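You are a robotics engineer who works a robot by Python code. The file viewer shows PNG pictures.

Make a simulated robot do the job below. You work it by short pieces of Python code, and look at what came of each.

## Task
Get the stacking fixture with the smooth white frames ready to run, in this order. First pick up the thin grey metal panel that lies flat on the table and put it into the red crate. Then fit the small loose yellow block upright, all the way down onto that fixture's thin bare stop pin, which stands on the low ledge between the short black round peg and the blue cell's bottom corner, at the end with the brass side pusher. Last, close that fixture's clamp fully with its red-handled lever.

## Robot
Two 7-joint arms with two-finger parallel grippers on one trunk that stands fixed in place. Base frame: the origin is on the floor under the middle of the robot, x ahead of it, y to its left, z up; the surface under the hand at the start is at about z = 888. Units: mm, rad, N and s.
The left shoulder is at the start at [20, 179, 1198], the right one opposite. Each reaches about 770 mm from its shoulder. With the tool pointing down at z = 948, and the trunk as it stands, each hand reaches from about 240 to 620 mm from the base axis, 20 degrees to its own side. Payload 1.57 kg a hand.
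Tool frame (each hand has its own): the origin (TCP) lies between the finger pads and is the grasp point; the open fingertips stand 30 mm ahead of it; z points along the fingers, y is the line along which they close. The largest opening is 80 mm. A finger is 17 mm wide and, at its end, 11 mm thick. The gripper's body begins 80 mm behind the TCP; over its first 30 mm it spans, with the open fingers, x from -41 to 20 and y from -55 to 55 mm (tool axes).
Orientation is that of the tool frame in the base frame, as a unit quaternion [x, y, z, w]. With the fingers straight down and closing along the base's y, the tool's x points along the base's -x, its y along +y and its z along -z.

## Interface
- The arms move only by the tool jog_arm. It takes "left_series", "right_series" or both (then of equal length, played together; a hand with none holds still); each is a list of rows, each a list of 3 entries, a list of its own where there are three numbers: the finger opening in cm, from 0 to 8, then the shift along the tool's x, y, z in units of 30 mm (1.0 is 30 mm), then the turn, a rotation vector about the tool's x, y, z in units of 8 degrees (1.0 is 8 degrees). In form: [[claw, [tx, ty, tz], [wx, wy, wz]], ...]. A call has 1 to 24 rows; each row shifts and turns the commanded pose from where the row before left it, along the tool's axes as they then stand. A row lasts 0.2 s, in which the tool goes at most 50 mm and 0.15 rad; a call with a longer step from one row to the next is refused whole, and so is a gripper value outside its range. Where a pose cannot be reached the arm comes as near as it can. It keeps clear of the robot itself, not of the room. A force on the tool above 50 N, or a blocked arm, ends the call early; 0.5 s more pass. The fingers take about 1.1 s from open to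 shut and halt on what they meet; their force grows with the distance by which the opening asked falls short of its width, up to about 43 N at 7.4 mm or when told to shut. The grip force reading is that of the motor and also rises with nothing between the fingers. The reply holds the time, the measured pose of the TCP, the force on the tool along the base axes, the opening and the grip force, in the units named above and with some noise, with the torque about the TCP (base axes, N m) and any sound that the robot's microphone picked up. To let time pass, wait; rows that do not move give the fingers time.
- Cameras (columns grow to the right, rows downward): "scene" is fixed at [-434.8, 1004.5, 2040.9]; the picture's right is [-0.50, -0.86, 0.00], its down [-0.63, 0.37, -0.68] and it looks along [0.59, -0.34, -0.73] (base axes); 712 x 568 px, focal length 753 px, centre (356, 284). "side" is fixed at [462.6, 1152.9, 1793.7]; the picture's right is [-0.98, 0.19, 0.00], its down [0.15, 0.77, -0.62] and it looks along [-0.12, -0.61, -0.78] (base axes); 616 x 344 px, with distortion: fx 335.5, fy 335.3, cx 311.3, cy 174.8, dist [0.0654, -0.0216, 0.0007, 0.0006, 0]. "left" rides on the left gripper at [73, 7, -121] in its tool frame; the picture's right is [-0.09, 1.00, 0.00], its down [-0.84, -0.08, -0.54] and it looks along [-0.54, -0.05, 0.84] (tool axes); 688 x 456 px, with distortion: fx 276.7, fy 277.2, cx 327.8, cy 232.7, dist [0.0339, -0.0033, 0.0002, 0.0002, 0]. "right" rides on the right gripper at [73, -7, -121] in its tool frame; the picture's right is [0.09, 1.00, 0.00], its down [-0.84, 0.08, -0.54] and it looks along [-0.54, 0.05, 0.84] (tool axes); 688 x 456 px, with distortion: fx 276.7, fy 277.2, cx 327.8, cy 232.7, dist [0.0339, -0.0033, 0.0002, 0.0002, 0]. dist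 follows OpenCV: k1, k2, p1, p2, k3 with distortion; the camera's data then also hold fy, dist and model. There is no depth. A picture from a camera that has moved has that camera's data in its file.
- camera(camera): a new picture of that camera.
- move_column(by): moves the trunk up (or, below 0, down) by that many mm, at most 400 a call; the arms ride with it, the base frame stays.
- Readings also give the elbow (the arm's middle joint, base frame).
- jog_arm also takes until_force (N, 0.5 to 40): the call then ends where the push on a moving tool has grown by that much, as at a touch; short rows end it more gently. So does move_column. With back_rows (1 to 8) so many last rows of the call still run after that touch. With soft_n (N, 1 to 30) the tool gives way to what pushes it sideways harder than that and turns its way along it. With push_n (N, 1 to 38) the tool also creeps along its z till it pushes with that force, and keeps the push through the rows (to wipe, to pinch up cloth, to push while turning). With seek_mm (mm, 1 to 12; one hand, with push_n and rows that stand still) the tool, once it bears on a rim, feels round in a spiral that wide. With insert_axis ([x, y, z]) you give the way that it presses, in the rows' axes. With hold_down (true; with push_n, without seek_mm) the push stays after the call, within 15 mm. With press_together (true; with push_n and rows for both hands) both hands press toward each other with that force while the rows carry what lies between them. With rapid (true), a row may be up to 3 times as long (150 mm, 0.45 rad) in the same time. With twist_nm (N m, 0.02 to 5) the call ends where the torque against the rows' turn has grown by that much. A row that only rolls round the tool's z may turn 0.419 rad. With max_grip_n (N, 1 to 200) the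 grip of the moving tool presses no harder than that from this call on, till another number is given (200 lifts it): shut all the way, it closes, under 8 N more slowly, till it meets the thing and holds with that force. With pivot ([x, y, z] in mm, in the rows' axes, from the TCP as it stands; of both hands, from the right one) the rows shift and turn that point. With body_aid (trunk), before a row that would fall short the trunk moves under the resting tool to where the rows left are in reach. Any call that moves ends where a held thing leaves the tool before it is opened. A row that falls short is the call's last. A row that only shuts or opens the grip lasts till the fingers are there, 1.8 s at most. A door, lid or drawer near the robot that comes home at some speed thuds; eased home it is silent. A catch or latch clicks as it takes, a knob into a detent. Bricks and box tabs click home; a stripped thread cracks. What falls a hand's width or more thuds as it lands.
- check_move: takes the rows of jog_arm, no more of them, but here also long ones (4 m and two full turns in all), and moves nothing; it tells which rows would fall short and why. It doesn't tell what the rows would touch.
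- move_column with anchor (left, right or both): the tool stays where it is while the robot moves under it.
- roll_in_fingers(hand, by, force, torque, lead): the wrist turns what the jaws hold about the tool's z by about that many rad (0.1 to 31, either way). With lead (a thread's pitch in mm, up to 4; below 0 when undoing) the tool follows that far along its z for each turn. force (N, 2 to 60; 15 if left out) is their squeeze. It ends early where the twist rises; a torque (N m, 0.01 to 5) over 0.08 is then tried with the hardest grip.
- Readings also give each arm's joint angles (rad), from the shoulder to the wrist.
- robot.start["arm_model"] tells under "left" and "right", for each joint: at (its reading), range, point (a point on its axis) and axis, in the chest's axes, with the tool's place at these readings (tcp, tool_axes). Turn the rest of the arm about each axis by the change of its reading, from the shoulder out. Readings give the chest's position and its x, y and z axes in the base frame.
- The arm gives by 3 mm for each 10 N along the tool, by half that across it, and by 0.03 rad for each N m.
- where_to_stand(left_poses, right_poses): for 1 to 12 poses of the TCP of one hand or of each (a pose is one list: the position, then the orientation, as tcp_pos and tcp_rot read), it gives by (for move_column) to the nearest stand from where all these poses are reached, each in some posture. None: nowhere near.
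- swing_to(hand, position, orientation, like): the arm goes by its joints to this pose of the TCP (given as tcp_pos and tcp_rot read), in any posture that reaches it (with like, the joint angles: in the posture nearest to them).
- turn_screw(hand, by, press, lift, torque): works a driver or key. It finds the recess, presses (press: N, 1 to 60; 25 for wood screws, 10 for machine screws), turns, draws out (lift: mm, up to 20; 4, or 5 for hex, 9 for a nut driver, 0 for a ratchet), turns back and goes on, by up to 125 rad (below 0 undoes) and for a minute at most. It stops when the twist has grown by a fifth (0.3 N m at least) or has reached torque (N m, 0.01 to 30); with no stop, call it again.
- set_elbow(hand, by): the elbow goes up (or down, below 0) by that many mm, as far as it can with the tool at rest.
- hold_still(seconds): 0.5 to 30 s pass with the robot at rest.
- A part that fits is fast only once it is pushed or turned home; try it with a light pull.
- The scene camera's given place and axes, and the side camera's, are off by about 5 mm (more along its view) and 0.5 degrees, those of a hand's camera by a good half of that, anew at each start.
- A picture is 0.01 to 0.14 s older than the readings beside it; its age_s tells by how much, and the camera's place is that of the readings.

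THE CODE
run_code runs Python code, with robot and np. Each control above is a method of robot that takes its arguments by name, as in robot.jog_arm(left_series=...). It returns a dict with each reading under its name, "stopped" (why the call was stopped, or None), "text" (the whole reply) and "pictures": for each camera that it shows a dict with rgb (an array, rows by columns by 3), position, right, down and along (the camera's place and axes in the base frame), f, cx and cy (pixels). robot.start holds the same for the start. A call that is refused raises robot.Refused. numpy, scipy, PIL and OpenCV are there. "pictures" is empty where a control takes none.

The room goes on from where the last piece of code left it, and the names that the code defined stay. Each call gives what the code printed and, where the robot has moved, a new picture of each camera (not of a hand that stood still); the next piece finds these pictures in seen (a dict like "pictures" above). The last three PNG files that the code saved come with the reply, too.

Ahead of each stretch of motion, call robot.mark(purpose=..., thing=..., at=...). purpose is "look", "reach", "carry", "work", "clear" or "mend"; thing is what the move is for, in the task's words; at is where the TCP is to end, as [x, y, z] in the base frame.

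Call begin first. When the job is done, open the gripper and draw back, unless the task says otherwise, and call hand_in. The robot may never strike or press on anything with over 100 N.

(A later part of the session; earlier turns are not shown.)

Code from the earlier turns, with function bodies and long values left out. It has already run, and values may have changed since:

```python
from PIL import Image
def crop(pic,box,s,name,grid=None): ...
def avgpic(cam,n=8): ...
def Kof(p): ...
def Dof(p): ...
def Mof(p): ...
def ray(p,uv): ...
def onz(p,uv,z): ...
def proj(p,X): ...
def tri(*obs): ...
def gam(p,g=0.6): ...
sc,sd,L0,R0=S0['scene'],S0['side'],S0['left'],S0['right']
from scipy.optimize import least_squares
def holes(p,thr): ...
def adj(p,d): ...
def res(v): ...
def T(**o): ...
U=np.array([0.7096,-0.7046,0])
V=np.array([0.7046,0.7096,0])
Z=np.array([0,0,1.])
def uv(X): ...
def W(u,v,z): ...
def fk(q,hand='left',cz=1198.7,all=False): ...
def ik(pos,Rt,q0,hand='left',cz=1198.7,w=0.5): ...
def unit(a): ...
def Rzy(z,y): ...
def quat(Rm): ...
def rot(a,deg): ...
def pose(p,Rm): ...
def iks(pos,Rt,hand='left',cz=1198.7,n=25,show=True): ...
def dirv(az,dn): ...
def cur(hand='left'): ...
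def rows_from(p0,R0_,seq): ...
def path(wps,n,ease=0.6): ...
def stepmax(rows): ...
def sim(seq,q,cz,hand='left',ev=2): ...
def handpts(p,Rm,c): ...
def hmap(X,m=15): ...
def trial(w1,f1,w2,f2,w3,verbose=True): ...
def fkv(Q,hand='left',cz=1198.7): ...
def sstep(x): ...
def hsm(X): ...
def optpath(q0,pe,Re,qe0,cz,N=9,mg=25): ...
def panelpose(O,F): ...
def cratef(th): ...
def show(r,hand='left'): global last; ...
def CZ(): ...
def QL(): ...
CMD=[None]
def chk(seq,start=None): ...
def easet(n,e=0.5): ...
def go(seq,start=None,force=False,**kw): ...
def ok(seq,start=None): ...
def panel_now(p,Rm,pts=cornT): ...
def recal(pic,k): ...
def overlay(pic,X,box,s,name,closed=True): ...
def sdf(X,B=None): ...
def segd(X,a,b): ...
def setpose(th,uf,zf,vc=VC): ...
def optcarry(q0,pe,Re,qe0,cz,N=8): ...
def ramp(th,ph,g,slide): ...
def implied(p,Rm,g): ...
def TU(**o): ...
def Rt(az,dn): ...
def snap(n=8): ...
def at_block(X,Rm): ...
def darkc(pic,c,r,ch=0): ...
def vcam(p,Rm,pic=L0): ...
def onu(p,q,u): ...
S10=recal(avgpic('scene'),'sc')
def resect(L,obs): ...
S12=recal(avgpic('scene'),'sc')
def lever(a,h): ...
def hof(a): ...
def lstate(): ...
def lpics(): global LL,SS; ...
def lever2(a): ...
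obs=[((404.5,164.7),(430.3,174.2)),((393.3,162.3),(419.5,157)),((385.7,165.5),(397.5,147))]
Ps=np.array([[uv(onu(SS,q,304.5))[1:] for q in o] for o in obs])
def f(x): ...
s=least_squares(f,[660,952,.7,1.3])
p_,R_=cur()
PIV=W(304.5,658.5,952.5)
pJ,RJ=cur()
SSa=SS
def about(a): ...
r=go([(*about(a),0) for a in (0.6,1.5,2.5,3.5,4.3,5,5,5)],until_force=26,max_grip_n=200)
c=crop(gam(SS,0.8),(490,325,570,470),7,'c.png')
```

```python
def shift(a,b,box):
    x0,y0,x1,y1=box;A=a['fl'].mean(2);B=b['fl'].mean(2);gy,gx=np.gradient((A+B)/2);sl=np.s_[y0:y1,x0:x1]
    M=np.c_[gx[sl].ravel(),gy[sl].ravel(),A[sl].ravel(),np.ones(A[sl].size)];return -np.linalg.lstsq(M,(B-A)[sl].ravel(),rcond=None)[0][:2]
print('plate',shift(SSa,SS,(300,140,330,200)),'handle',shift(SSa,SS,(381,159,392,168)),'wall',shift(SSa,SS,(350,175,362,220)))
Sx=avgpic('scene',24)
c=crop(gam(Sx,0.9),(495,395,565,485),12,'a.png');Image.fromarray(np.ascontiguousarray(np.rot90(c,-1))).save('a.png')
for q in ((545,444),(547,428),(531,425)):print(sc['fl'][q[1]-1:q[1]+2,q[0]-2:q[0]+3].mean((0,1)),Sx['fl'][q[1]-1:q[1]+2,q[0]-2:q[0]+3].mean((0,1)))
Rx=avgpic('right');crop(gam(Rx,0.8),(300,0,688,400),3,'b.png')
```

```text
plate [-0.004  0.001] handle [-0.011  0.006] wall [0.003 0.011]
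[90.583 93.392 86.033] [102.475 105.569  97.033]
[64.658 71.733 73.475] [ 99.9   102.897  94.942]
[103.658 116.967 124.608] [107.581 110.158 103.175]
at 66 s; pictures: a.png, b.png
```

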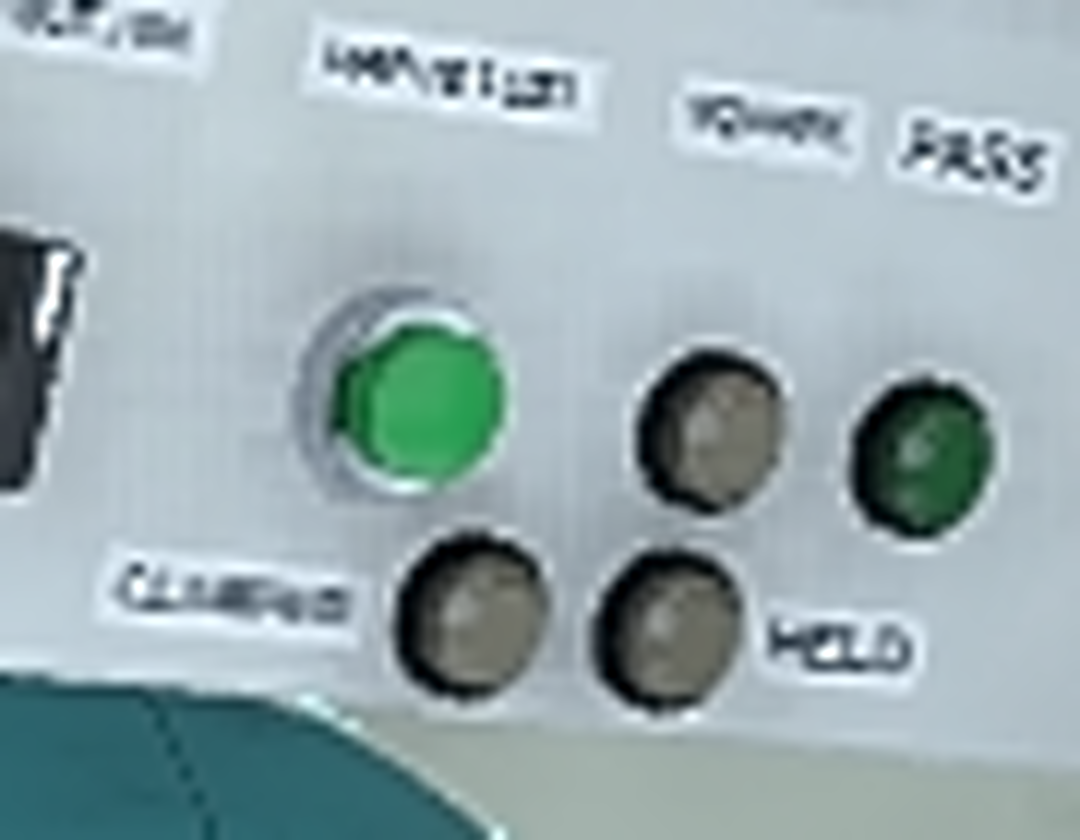

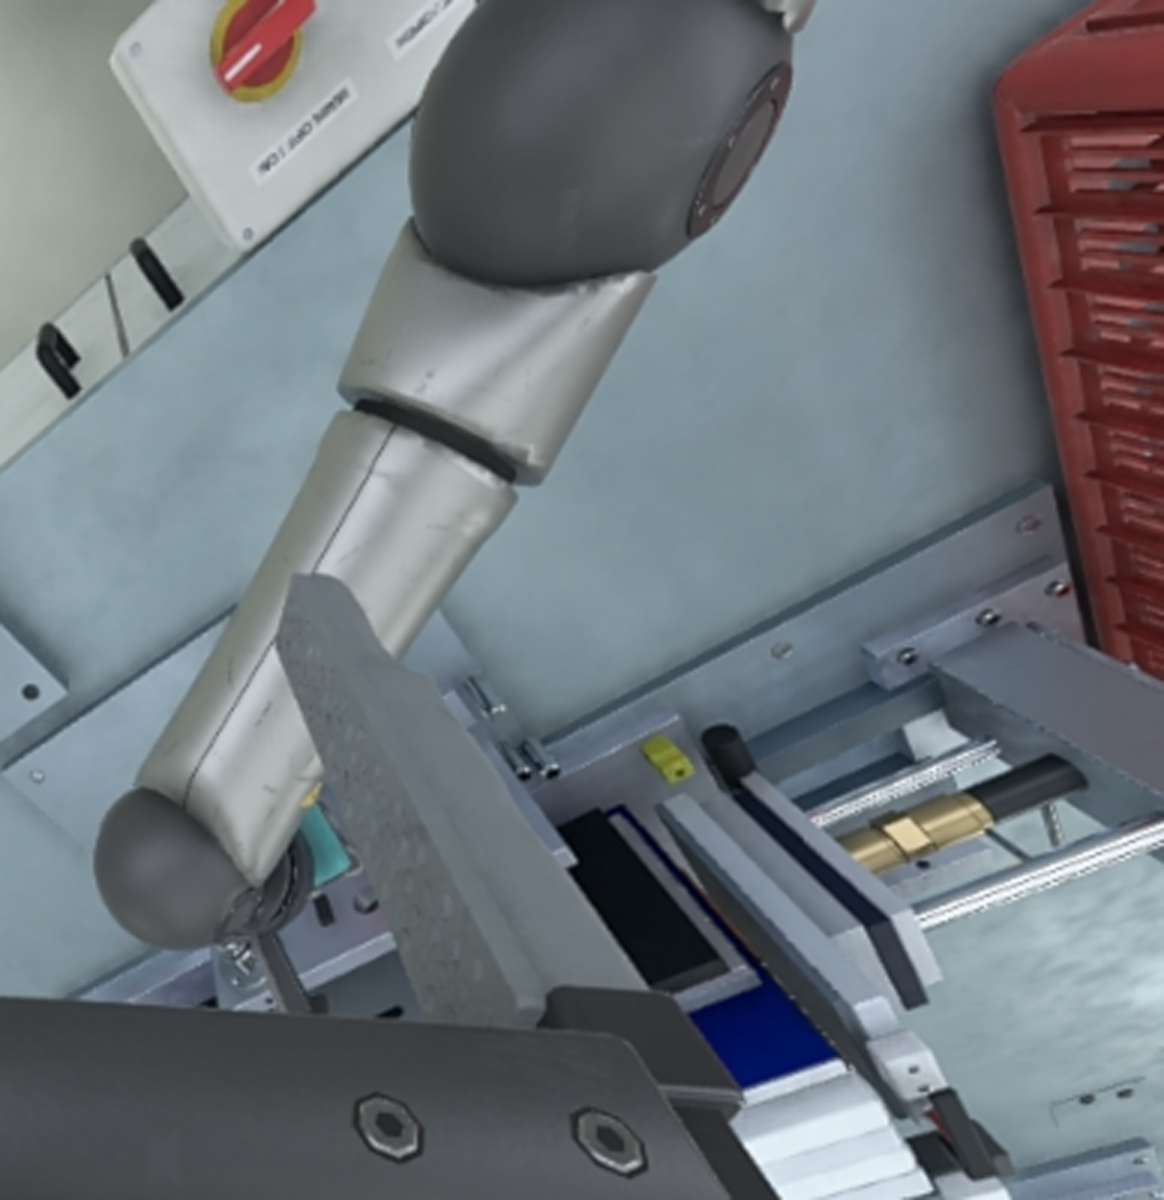

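```python
a=crop(gam(sc,0.8),(220,110,345,225),6,'a.png',10);b=crop(gam(Sx,0.8),(220,110,345,225),6,'a.png',10);Image.fromarray(np.hstack([a,b])).save('a.png')
Sd=avgpic('side',16)
a=crop(gam(sd,0.8),(95,95,235,200),5,'b.png',10);b=crop(gam(Sd,0.8),(95,95,235,200),5,'b.png',10);Image.fromarray(np.hstack([a,b])).save('b.png')
c=crop(gam(Sx,0.9),(480,455,550,520),12,'c.png');Image.fromarray(np.ascontiguousarray(np.rot90(c,-1))).save('c.png')
for nm,bx in [('f1',(240,95,252,110)),('f2',(250,112,258,122)),('f3',(262,114,270,124)),('f4',(274,116,282,126)),('cell',(285,135,296,150))]:print(nm,shift(sc,Sx,bx))
```

```text
f1 [ 0.996 -2.542]
f2 [ 0.627 -2.059]
f3 [ 0.094 -2.08 ]
f4 [-0.875 -1.007]
cell [-1.387 -0.534]
at 66 s; pictures: a.png, b.png, c.png
```

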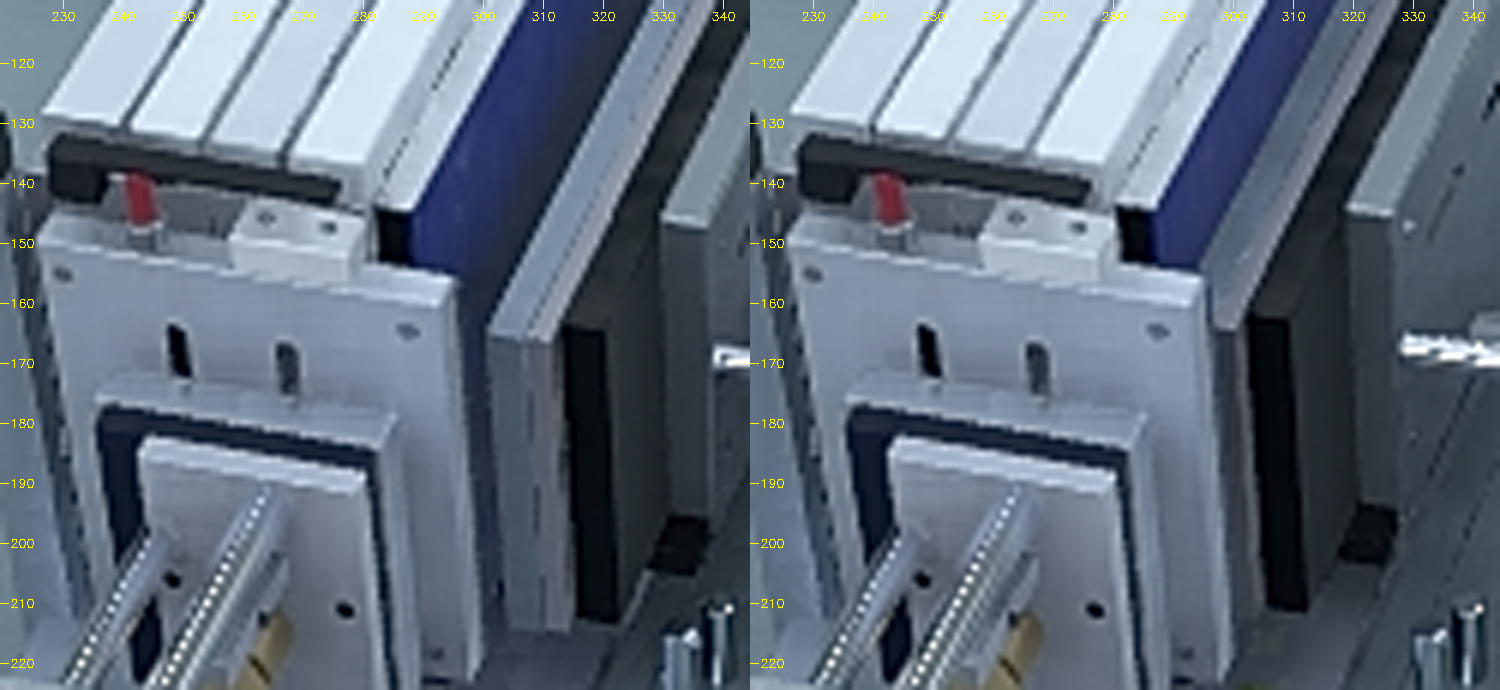

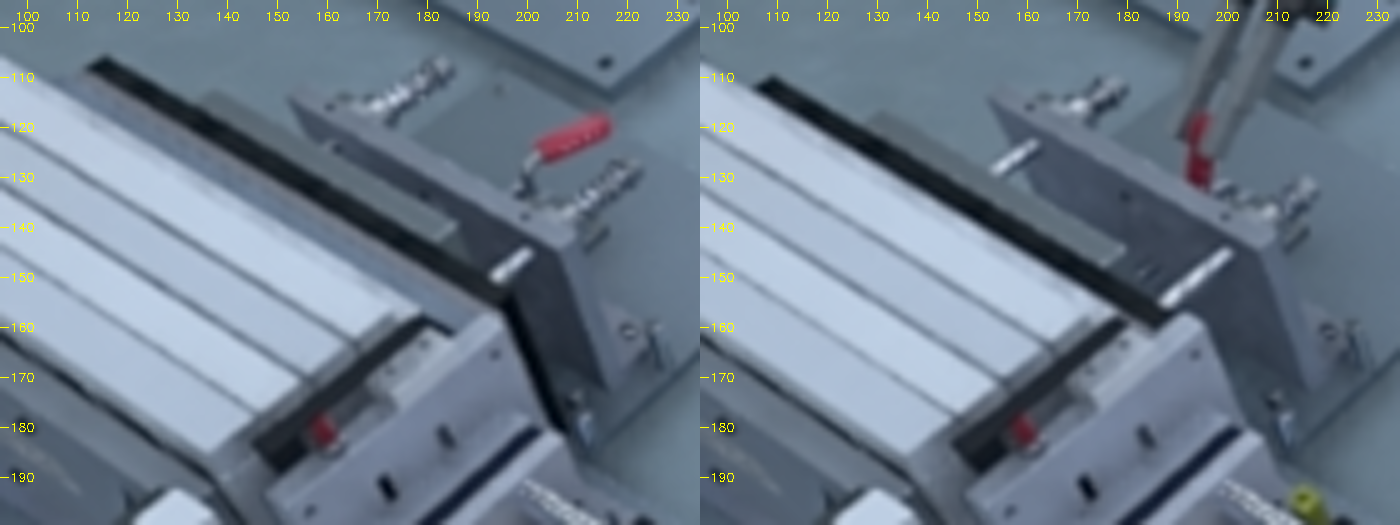

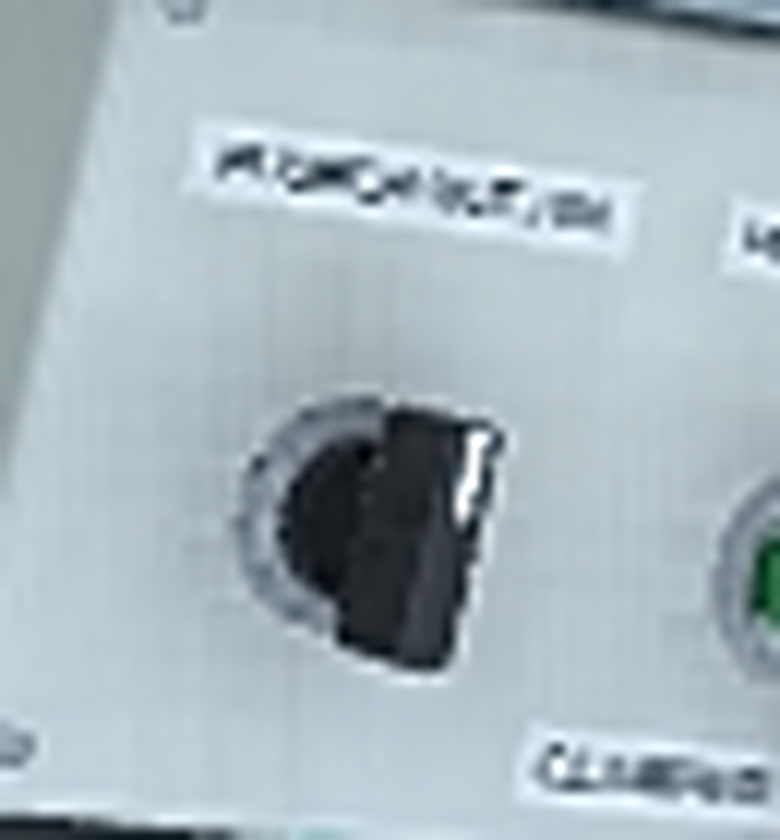

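```python
print([S['fl'][443:446,543:548].mean((0,1)).round() for S in (S10,S12,SSa,Sx)])
p_,R_=CMD[0];d=4.6*V-0.5*Z-2.2*U
r=go([(p_+k*d,R_,0) for k in (0.25,0.5,0.75,1,1,1)],until_force=20)
lstate();lpics()
print('plate',shift(SSa,SS,(300,140,330,200)),'handle',shift(SSa,SS,(381,159,392,168)))
c=crop(gam(SS,0.8),(490,325,570,470),7,'c.png');Image.fromarray(np.ascontiguousarray(np.rot90(c,-1))).save('c.png')
```

```text
[array([ 99., 102.,  92.], dtype=float32), array([103., 106.,  98.], dtype=float32), array([103., 106.,  97.], dtype=float32), array([102., 106.,  97.], dtype=float32)]
t 67.0 stop None | pos [675.5, 248.0, 1033.5] uv [ 304.6  651.9 1033.5] F [-24.3, -13.3, 0.5] T [0.02, 0.15, 0.11] gap 19.1 gf 43.4
   q [1.29, 0.173, -0.815, 0.742, 0.01, -1.396, -1.997] elb [305.7, 206.8, 1120.6] cz 1178.8 {'left_mean force': [-25.17, -12.78, 0.73], 'right_mean force': [-0.09, 0.43, 0.17], "left joints allow a turn about the tool's z of": [1.047, -5.411]}
   err [-5.2 -8.4  0.6] [-0.12  0.23  0.27]
angle 77.7 r 70.2 Fu -8.9 Fr -2.6 Ft -26.7 Tu -0.09
plate [-0.004  0.002] handle [-0.007  0.007]
at 67 s; pictures: scene, side, a.png, b.png, c.png
```

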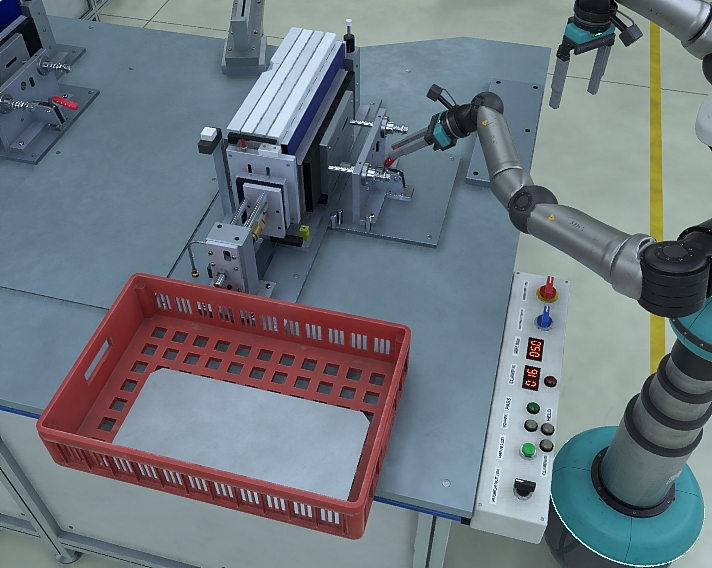

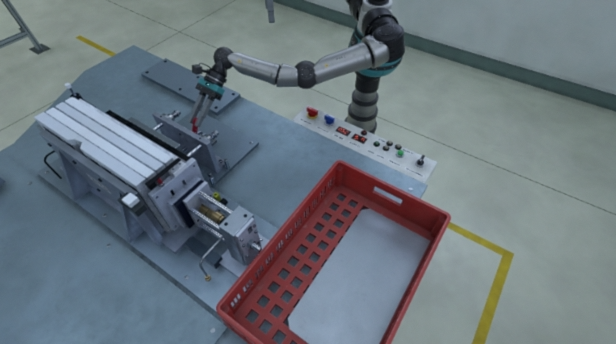

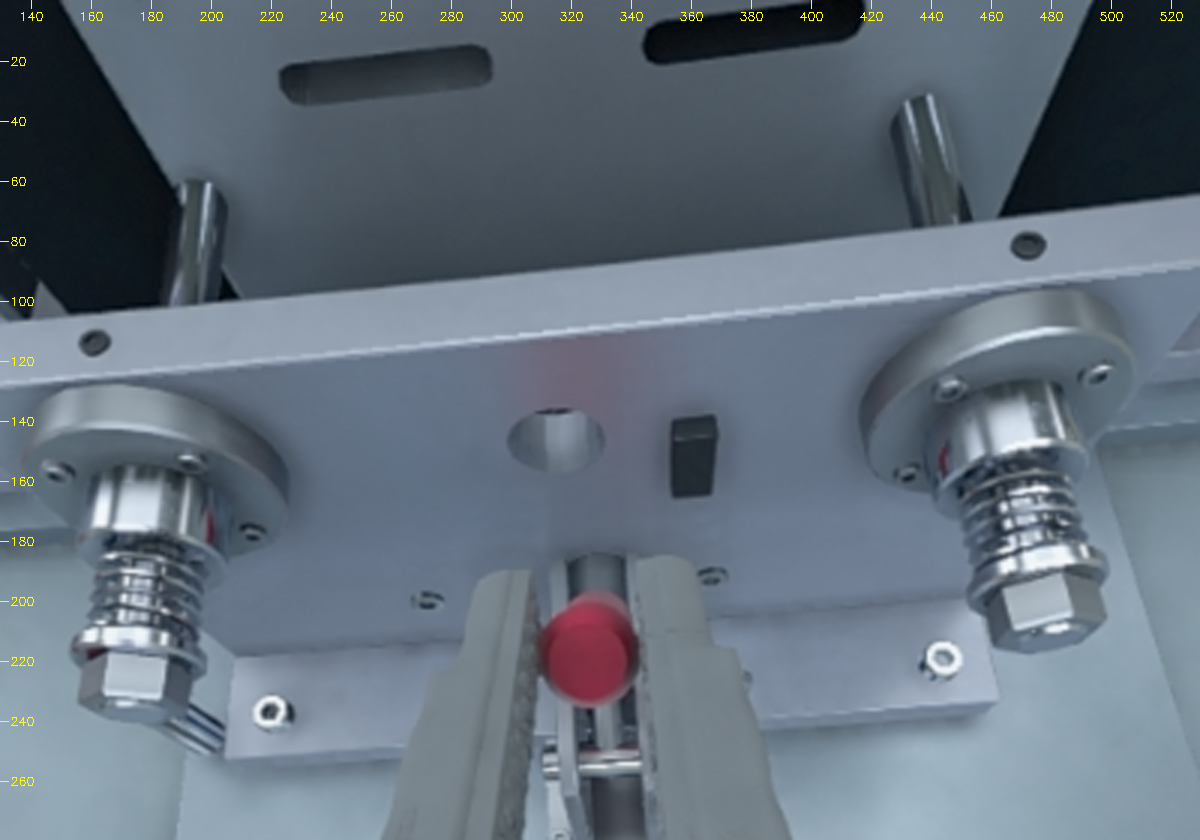

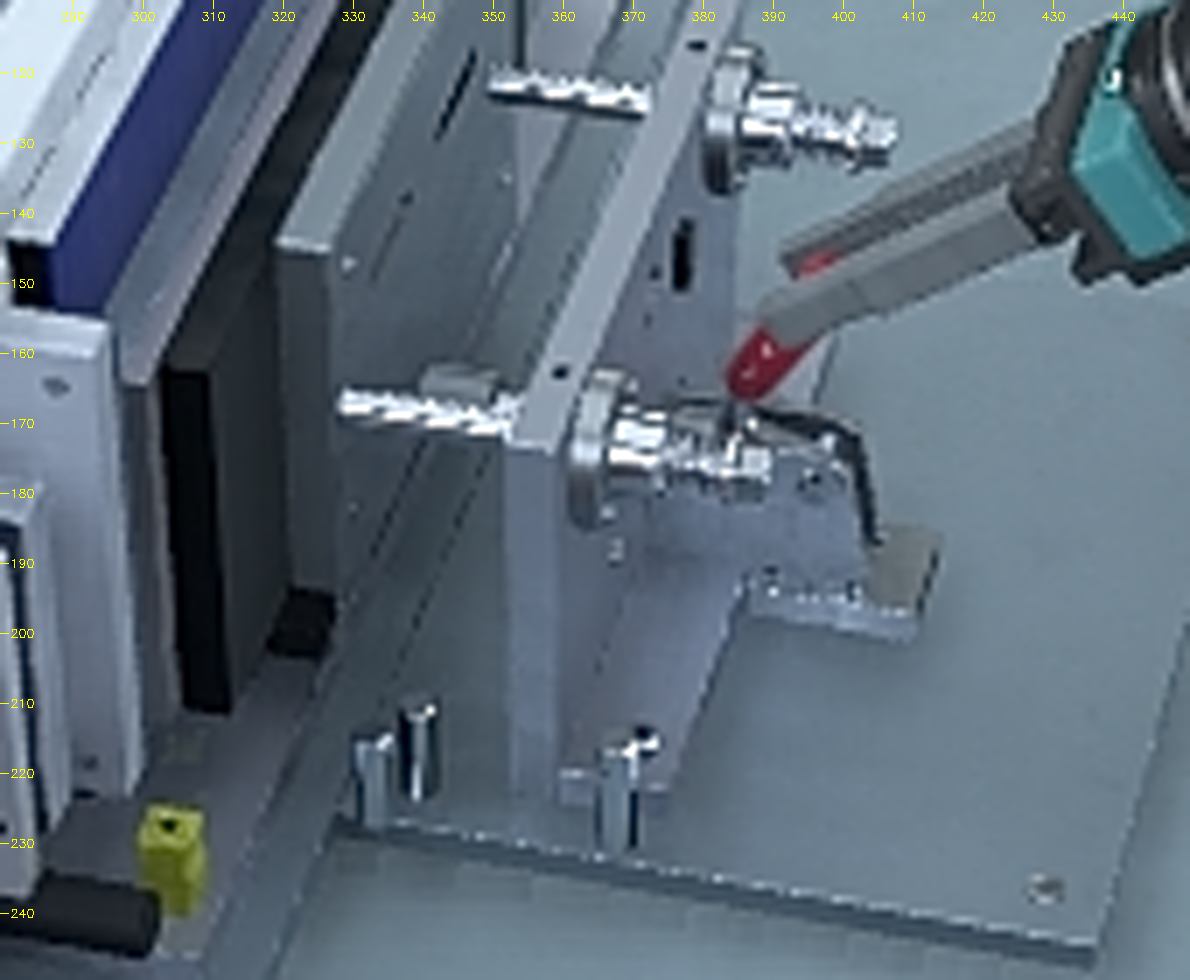

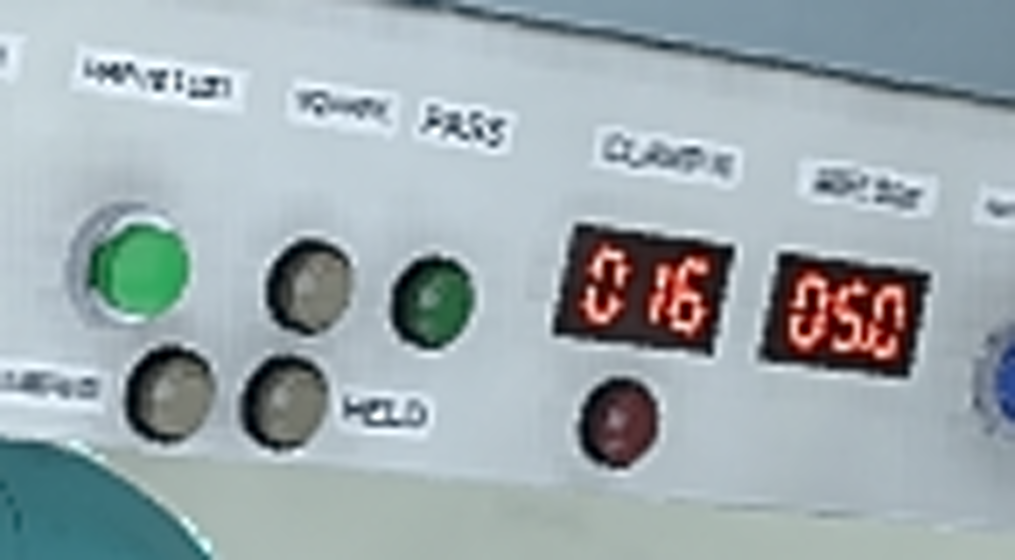

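```python
p_,R_=CMD[0];d=-8.2*V+0.6*Z+1.2*U;pe=p_+d
pend=W(270,545,1075)
robot.mark(purpose='clear',thing='red-handled lever',at=pend.tolist())
r=go([(p_+0.5*d,R_,0),(pe,R_,0),(pe,R_,4.5)])
if r['left_finger_gap']>30:
    r=go(path([(pe,R_,4.5),(pe-45*R_[:,2],R_,7),(pend,R_,8)],9,0.8))
lpics()
print('plate',shift(SSa,SS,(300,140,330,200)),'handle',shift(SSa,SS,(381,160,392,168)),'block',shift(S10,SS,(298,224,310,241)),'crate',shift(sc,SS,(40,400,120,470)),shift(sc,SS,(340,310,412,345)))
c=crop(gam(SS,0.8),(480,265,575,520),5,'c.png');Image.fromarray(np.ascontiguousarray(np.rot90(c,-1))).save('c.png')
```

```text
Traceback (most recent call last):
  File "code55", line 2, in <module>
    p_,R_=CMD[0];d=-8.2*V+0.6*Z+1.2*U;pe=p_+d
    ^^^^^
TypeError: cannot unpack non-iterable NoneType object
at 67 s; pictures: none, as the robot has not moved
```

```python
p_,R_=cur();d=-7.5*V+0.6*Z+1.2*U;pe=p_+d
pend=W(270,545,1075)
robot.mark(purpose='clear',thing='red-handled lever',at=pend.tolist())
r=go([(p_+0.5*d,R_,0),(pe,R_,0),(pe,R_,4.5)])
CMD[0]=None;pe,R_=cur()
if r['left_finger_gap']>30:
    r=go(path([(pe,R_,4.5),(pe-45*R_[:,2],R_,7),(pend,R_,8)],9,0.8))
lpics()
print('plate',shift(SSa,SS,(300,140,330,200)),'handle',shift(SSa,SS,(381,160,392,168)),'block',shift(S10,SS,(298,224,310,241)),'crate',shift(sc,SS,(40,400,120,470)),shift(sc,SS,(340,310,412,345)))
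c=crop(gam(SS,0.8),(480,265,575,520),5,'c.png');Image.fromarray(np.ascontiguousarray(np.rot90(c,-1))).save('c.png')
```

```text
t 68.2 stop None | pos [680.1, 254.0, 1031.8] uv [ 303.6  659.4 1031.8] F [0.5, -0.1, -0.1] T [-0.01, 0.0, 0.0] gap 44.9 gf 0.0
   q [1.281, 0.185, -0.815, 0.759, 0.007, -1.386, -1.998] elb [305.0, 213.0, 1113.3] cz 1179.6 {"left joints allow a turn about the tool's z of": [1.222, -5.411]}
   err [ 9.  12.2 -2.3] [ 0.03 -0.21 -0.42]
t 70.4 stop None | pos [573.0, 195.2, 1075.3] uv [ 269.1  542.2 1075.3] F [0.0, -0.5, -0.4] T [0.0, 0.0, 0.01] gap 79.6 gf 0.1
   q [1.134, 0.307, -0.815, 1.515, 0.003, -1.953, -1.955] elb [283.1, 248.0, 1073.0] cz 1179.7 {"left joints allow a turn about the tool's z of": [1.745, -3.84]}
   err [-2.6 -1.3  0.3] [ 0.33 -0.14  0.  ]
plate [-0.008  0.   ] handle [-0.025  0.086] block [ 0.012 -0.024] crate [-0.144 -0.021] [0.003 0.023]
at 70 s; pictures: scene, right, left, side, a.png, b.png, c.png
```

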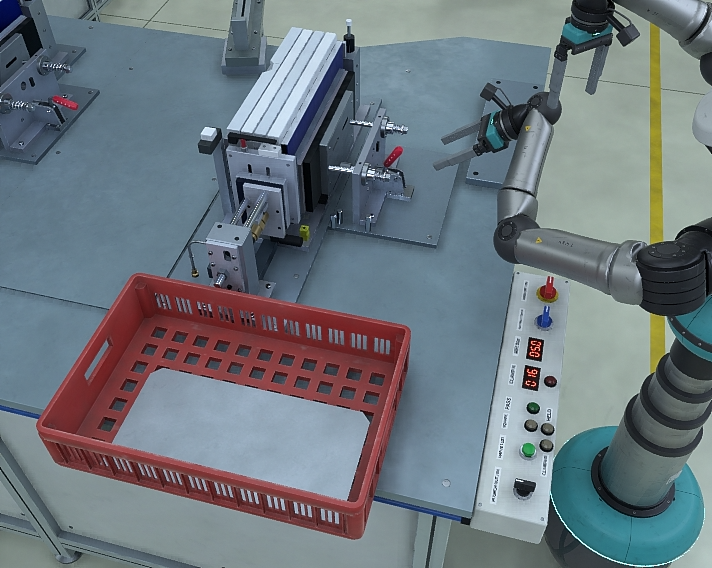

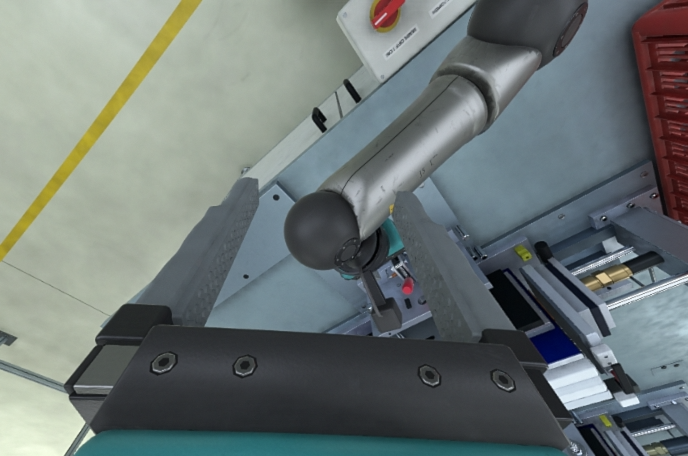

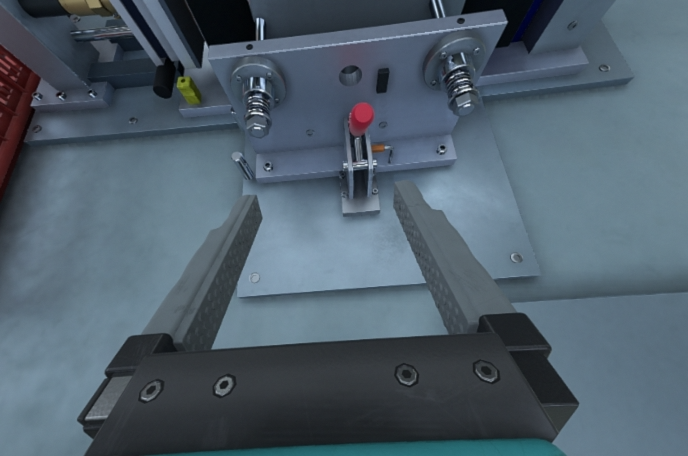

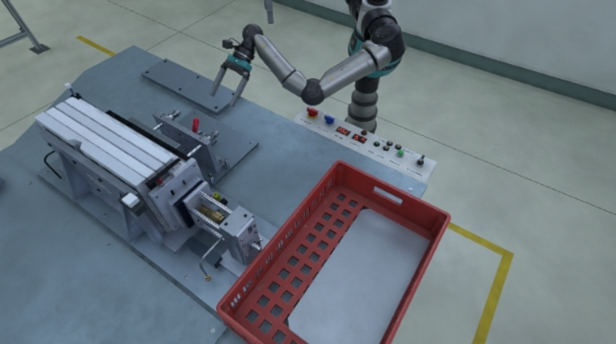

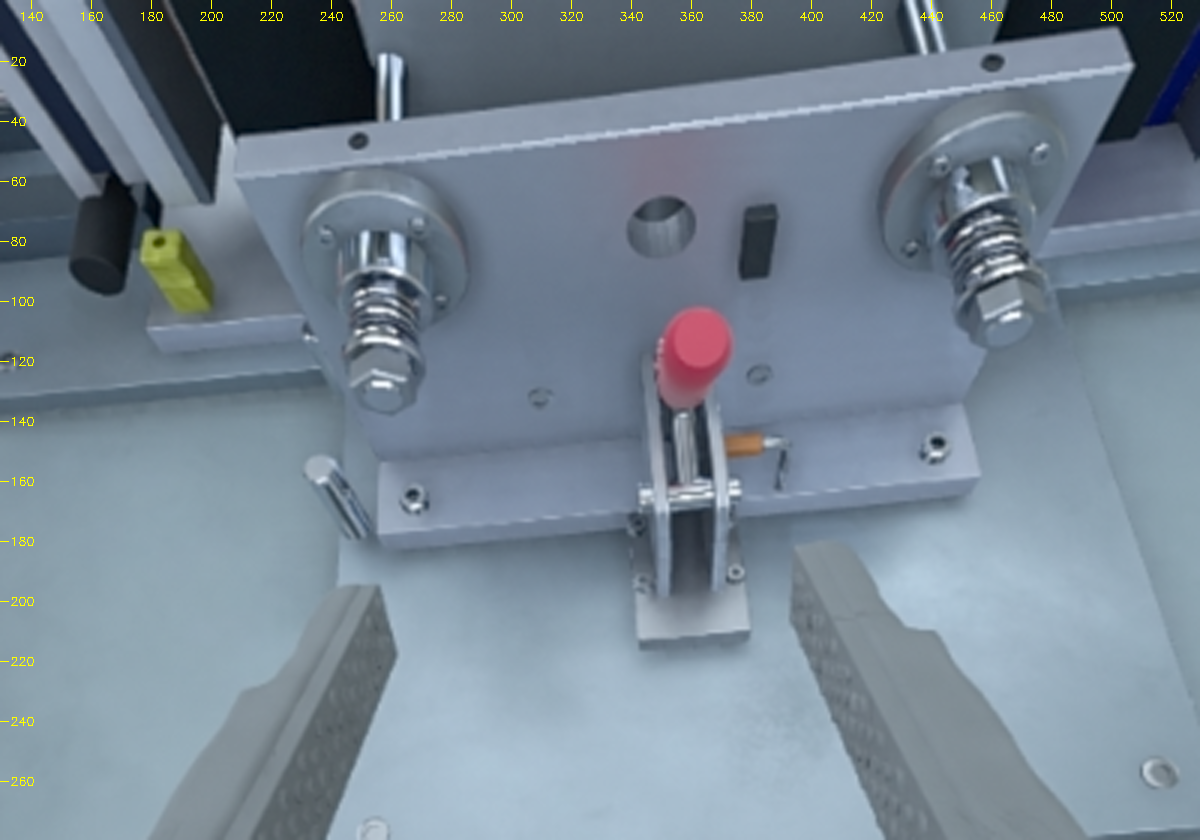

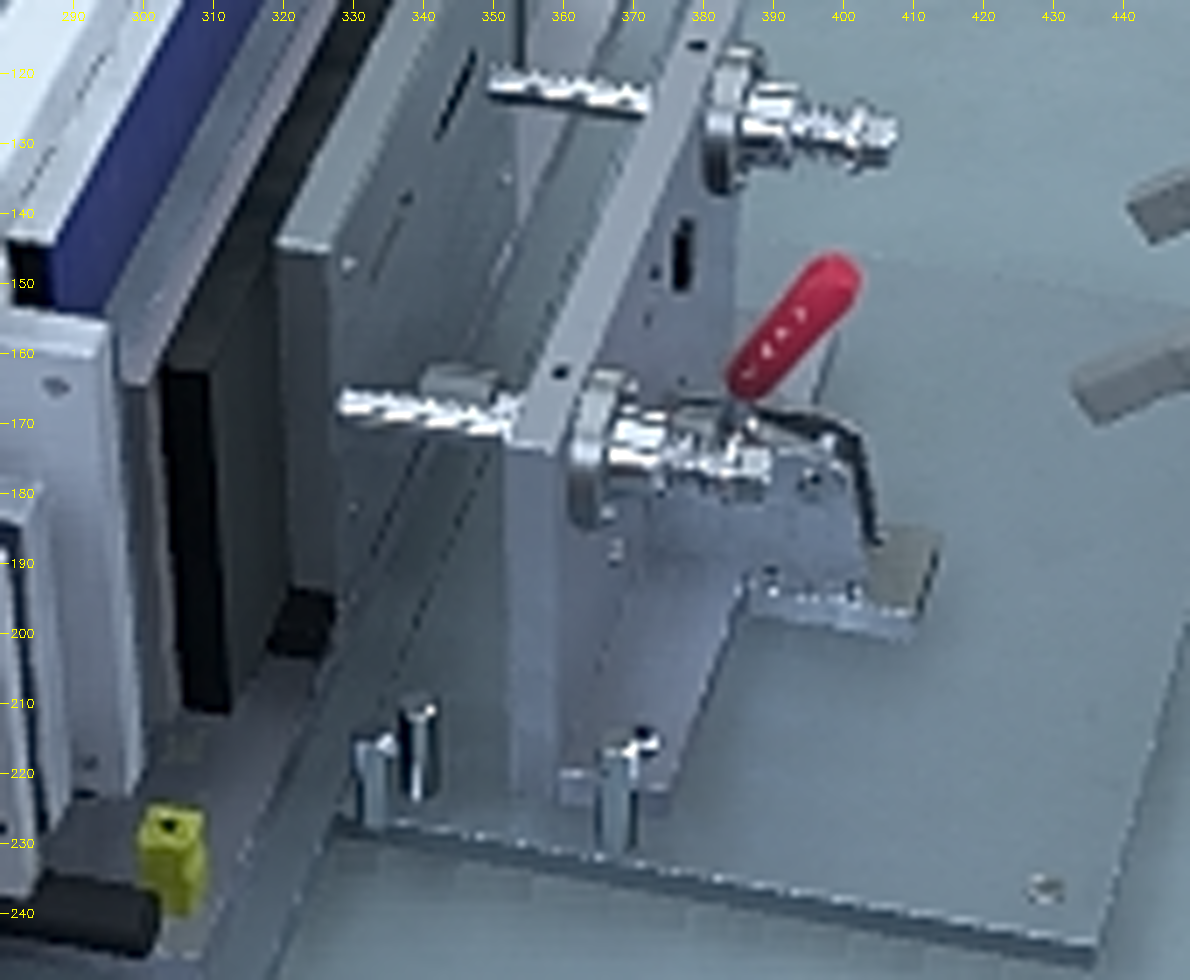

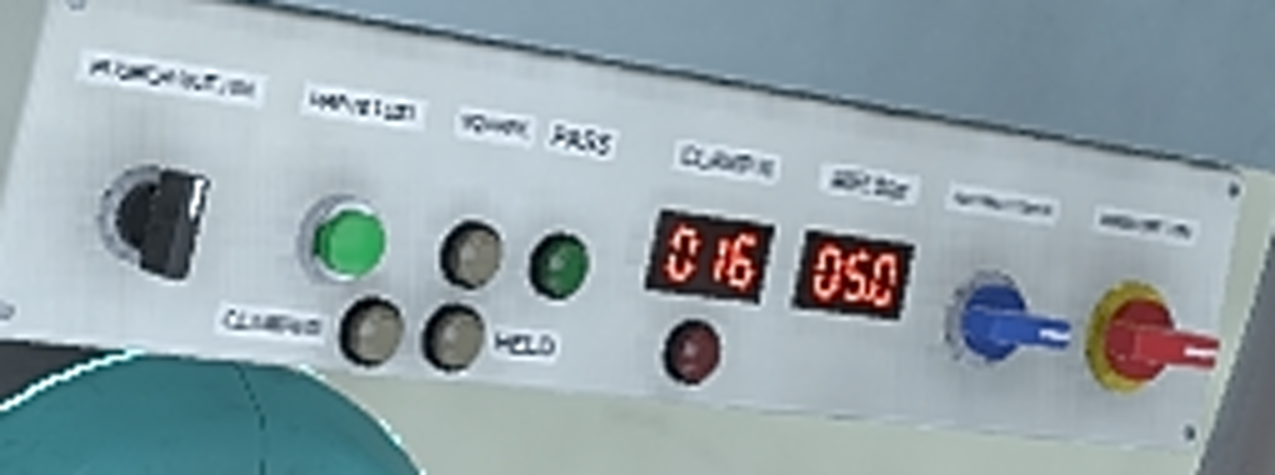

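Request:
hand_in()

```text
Handed in.
```

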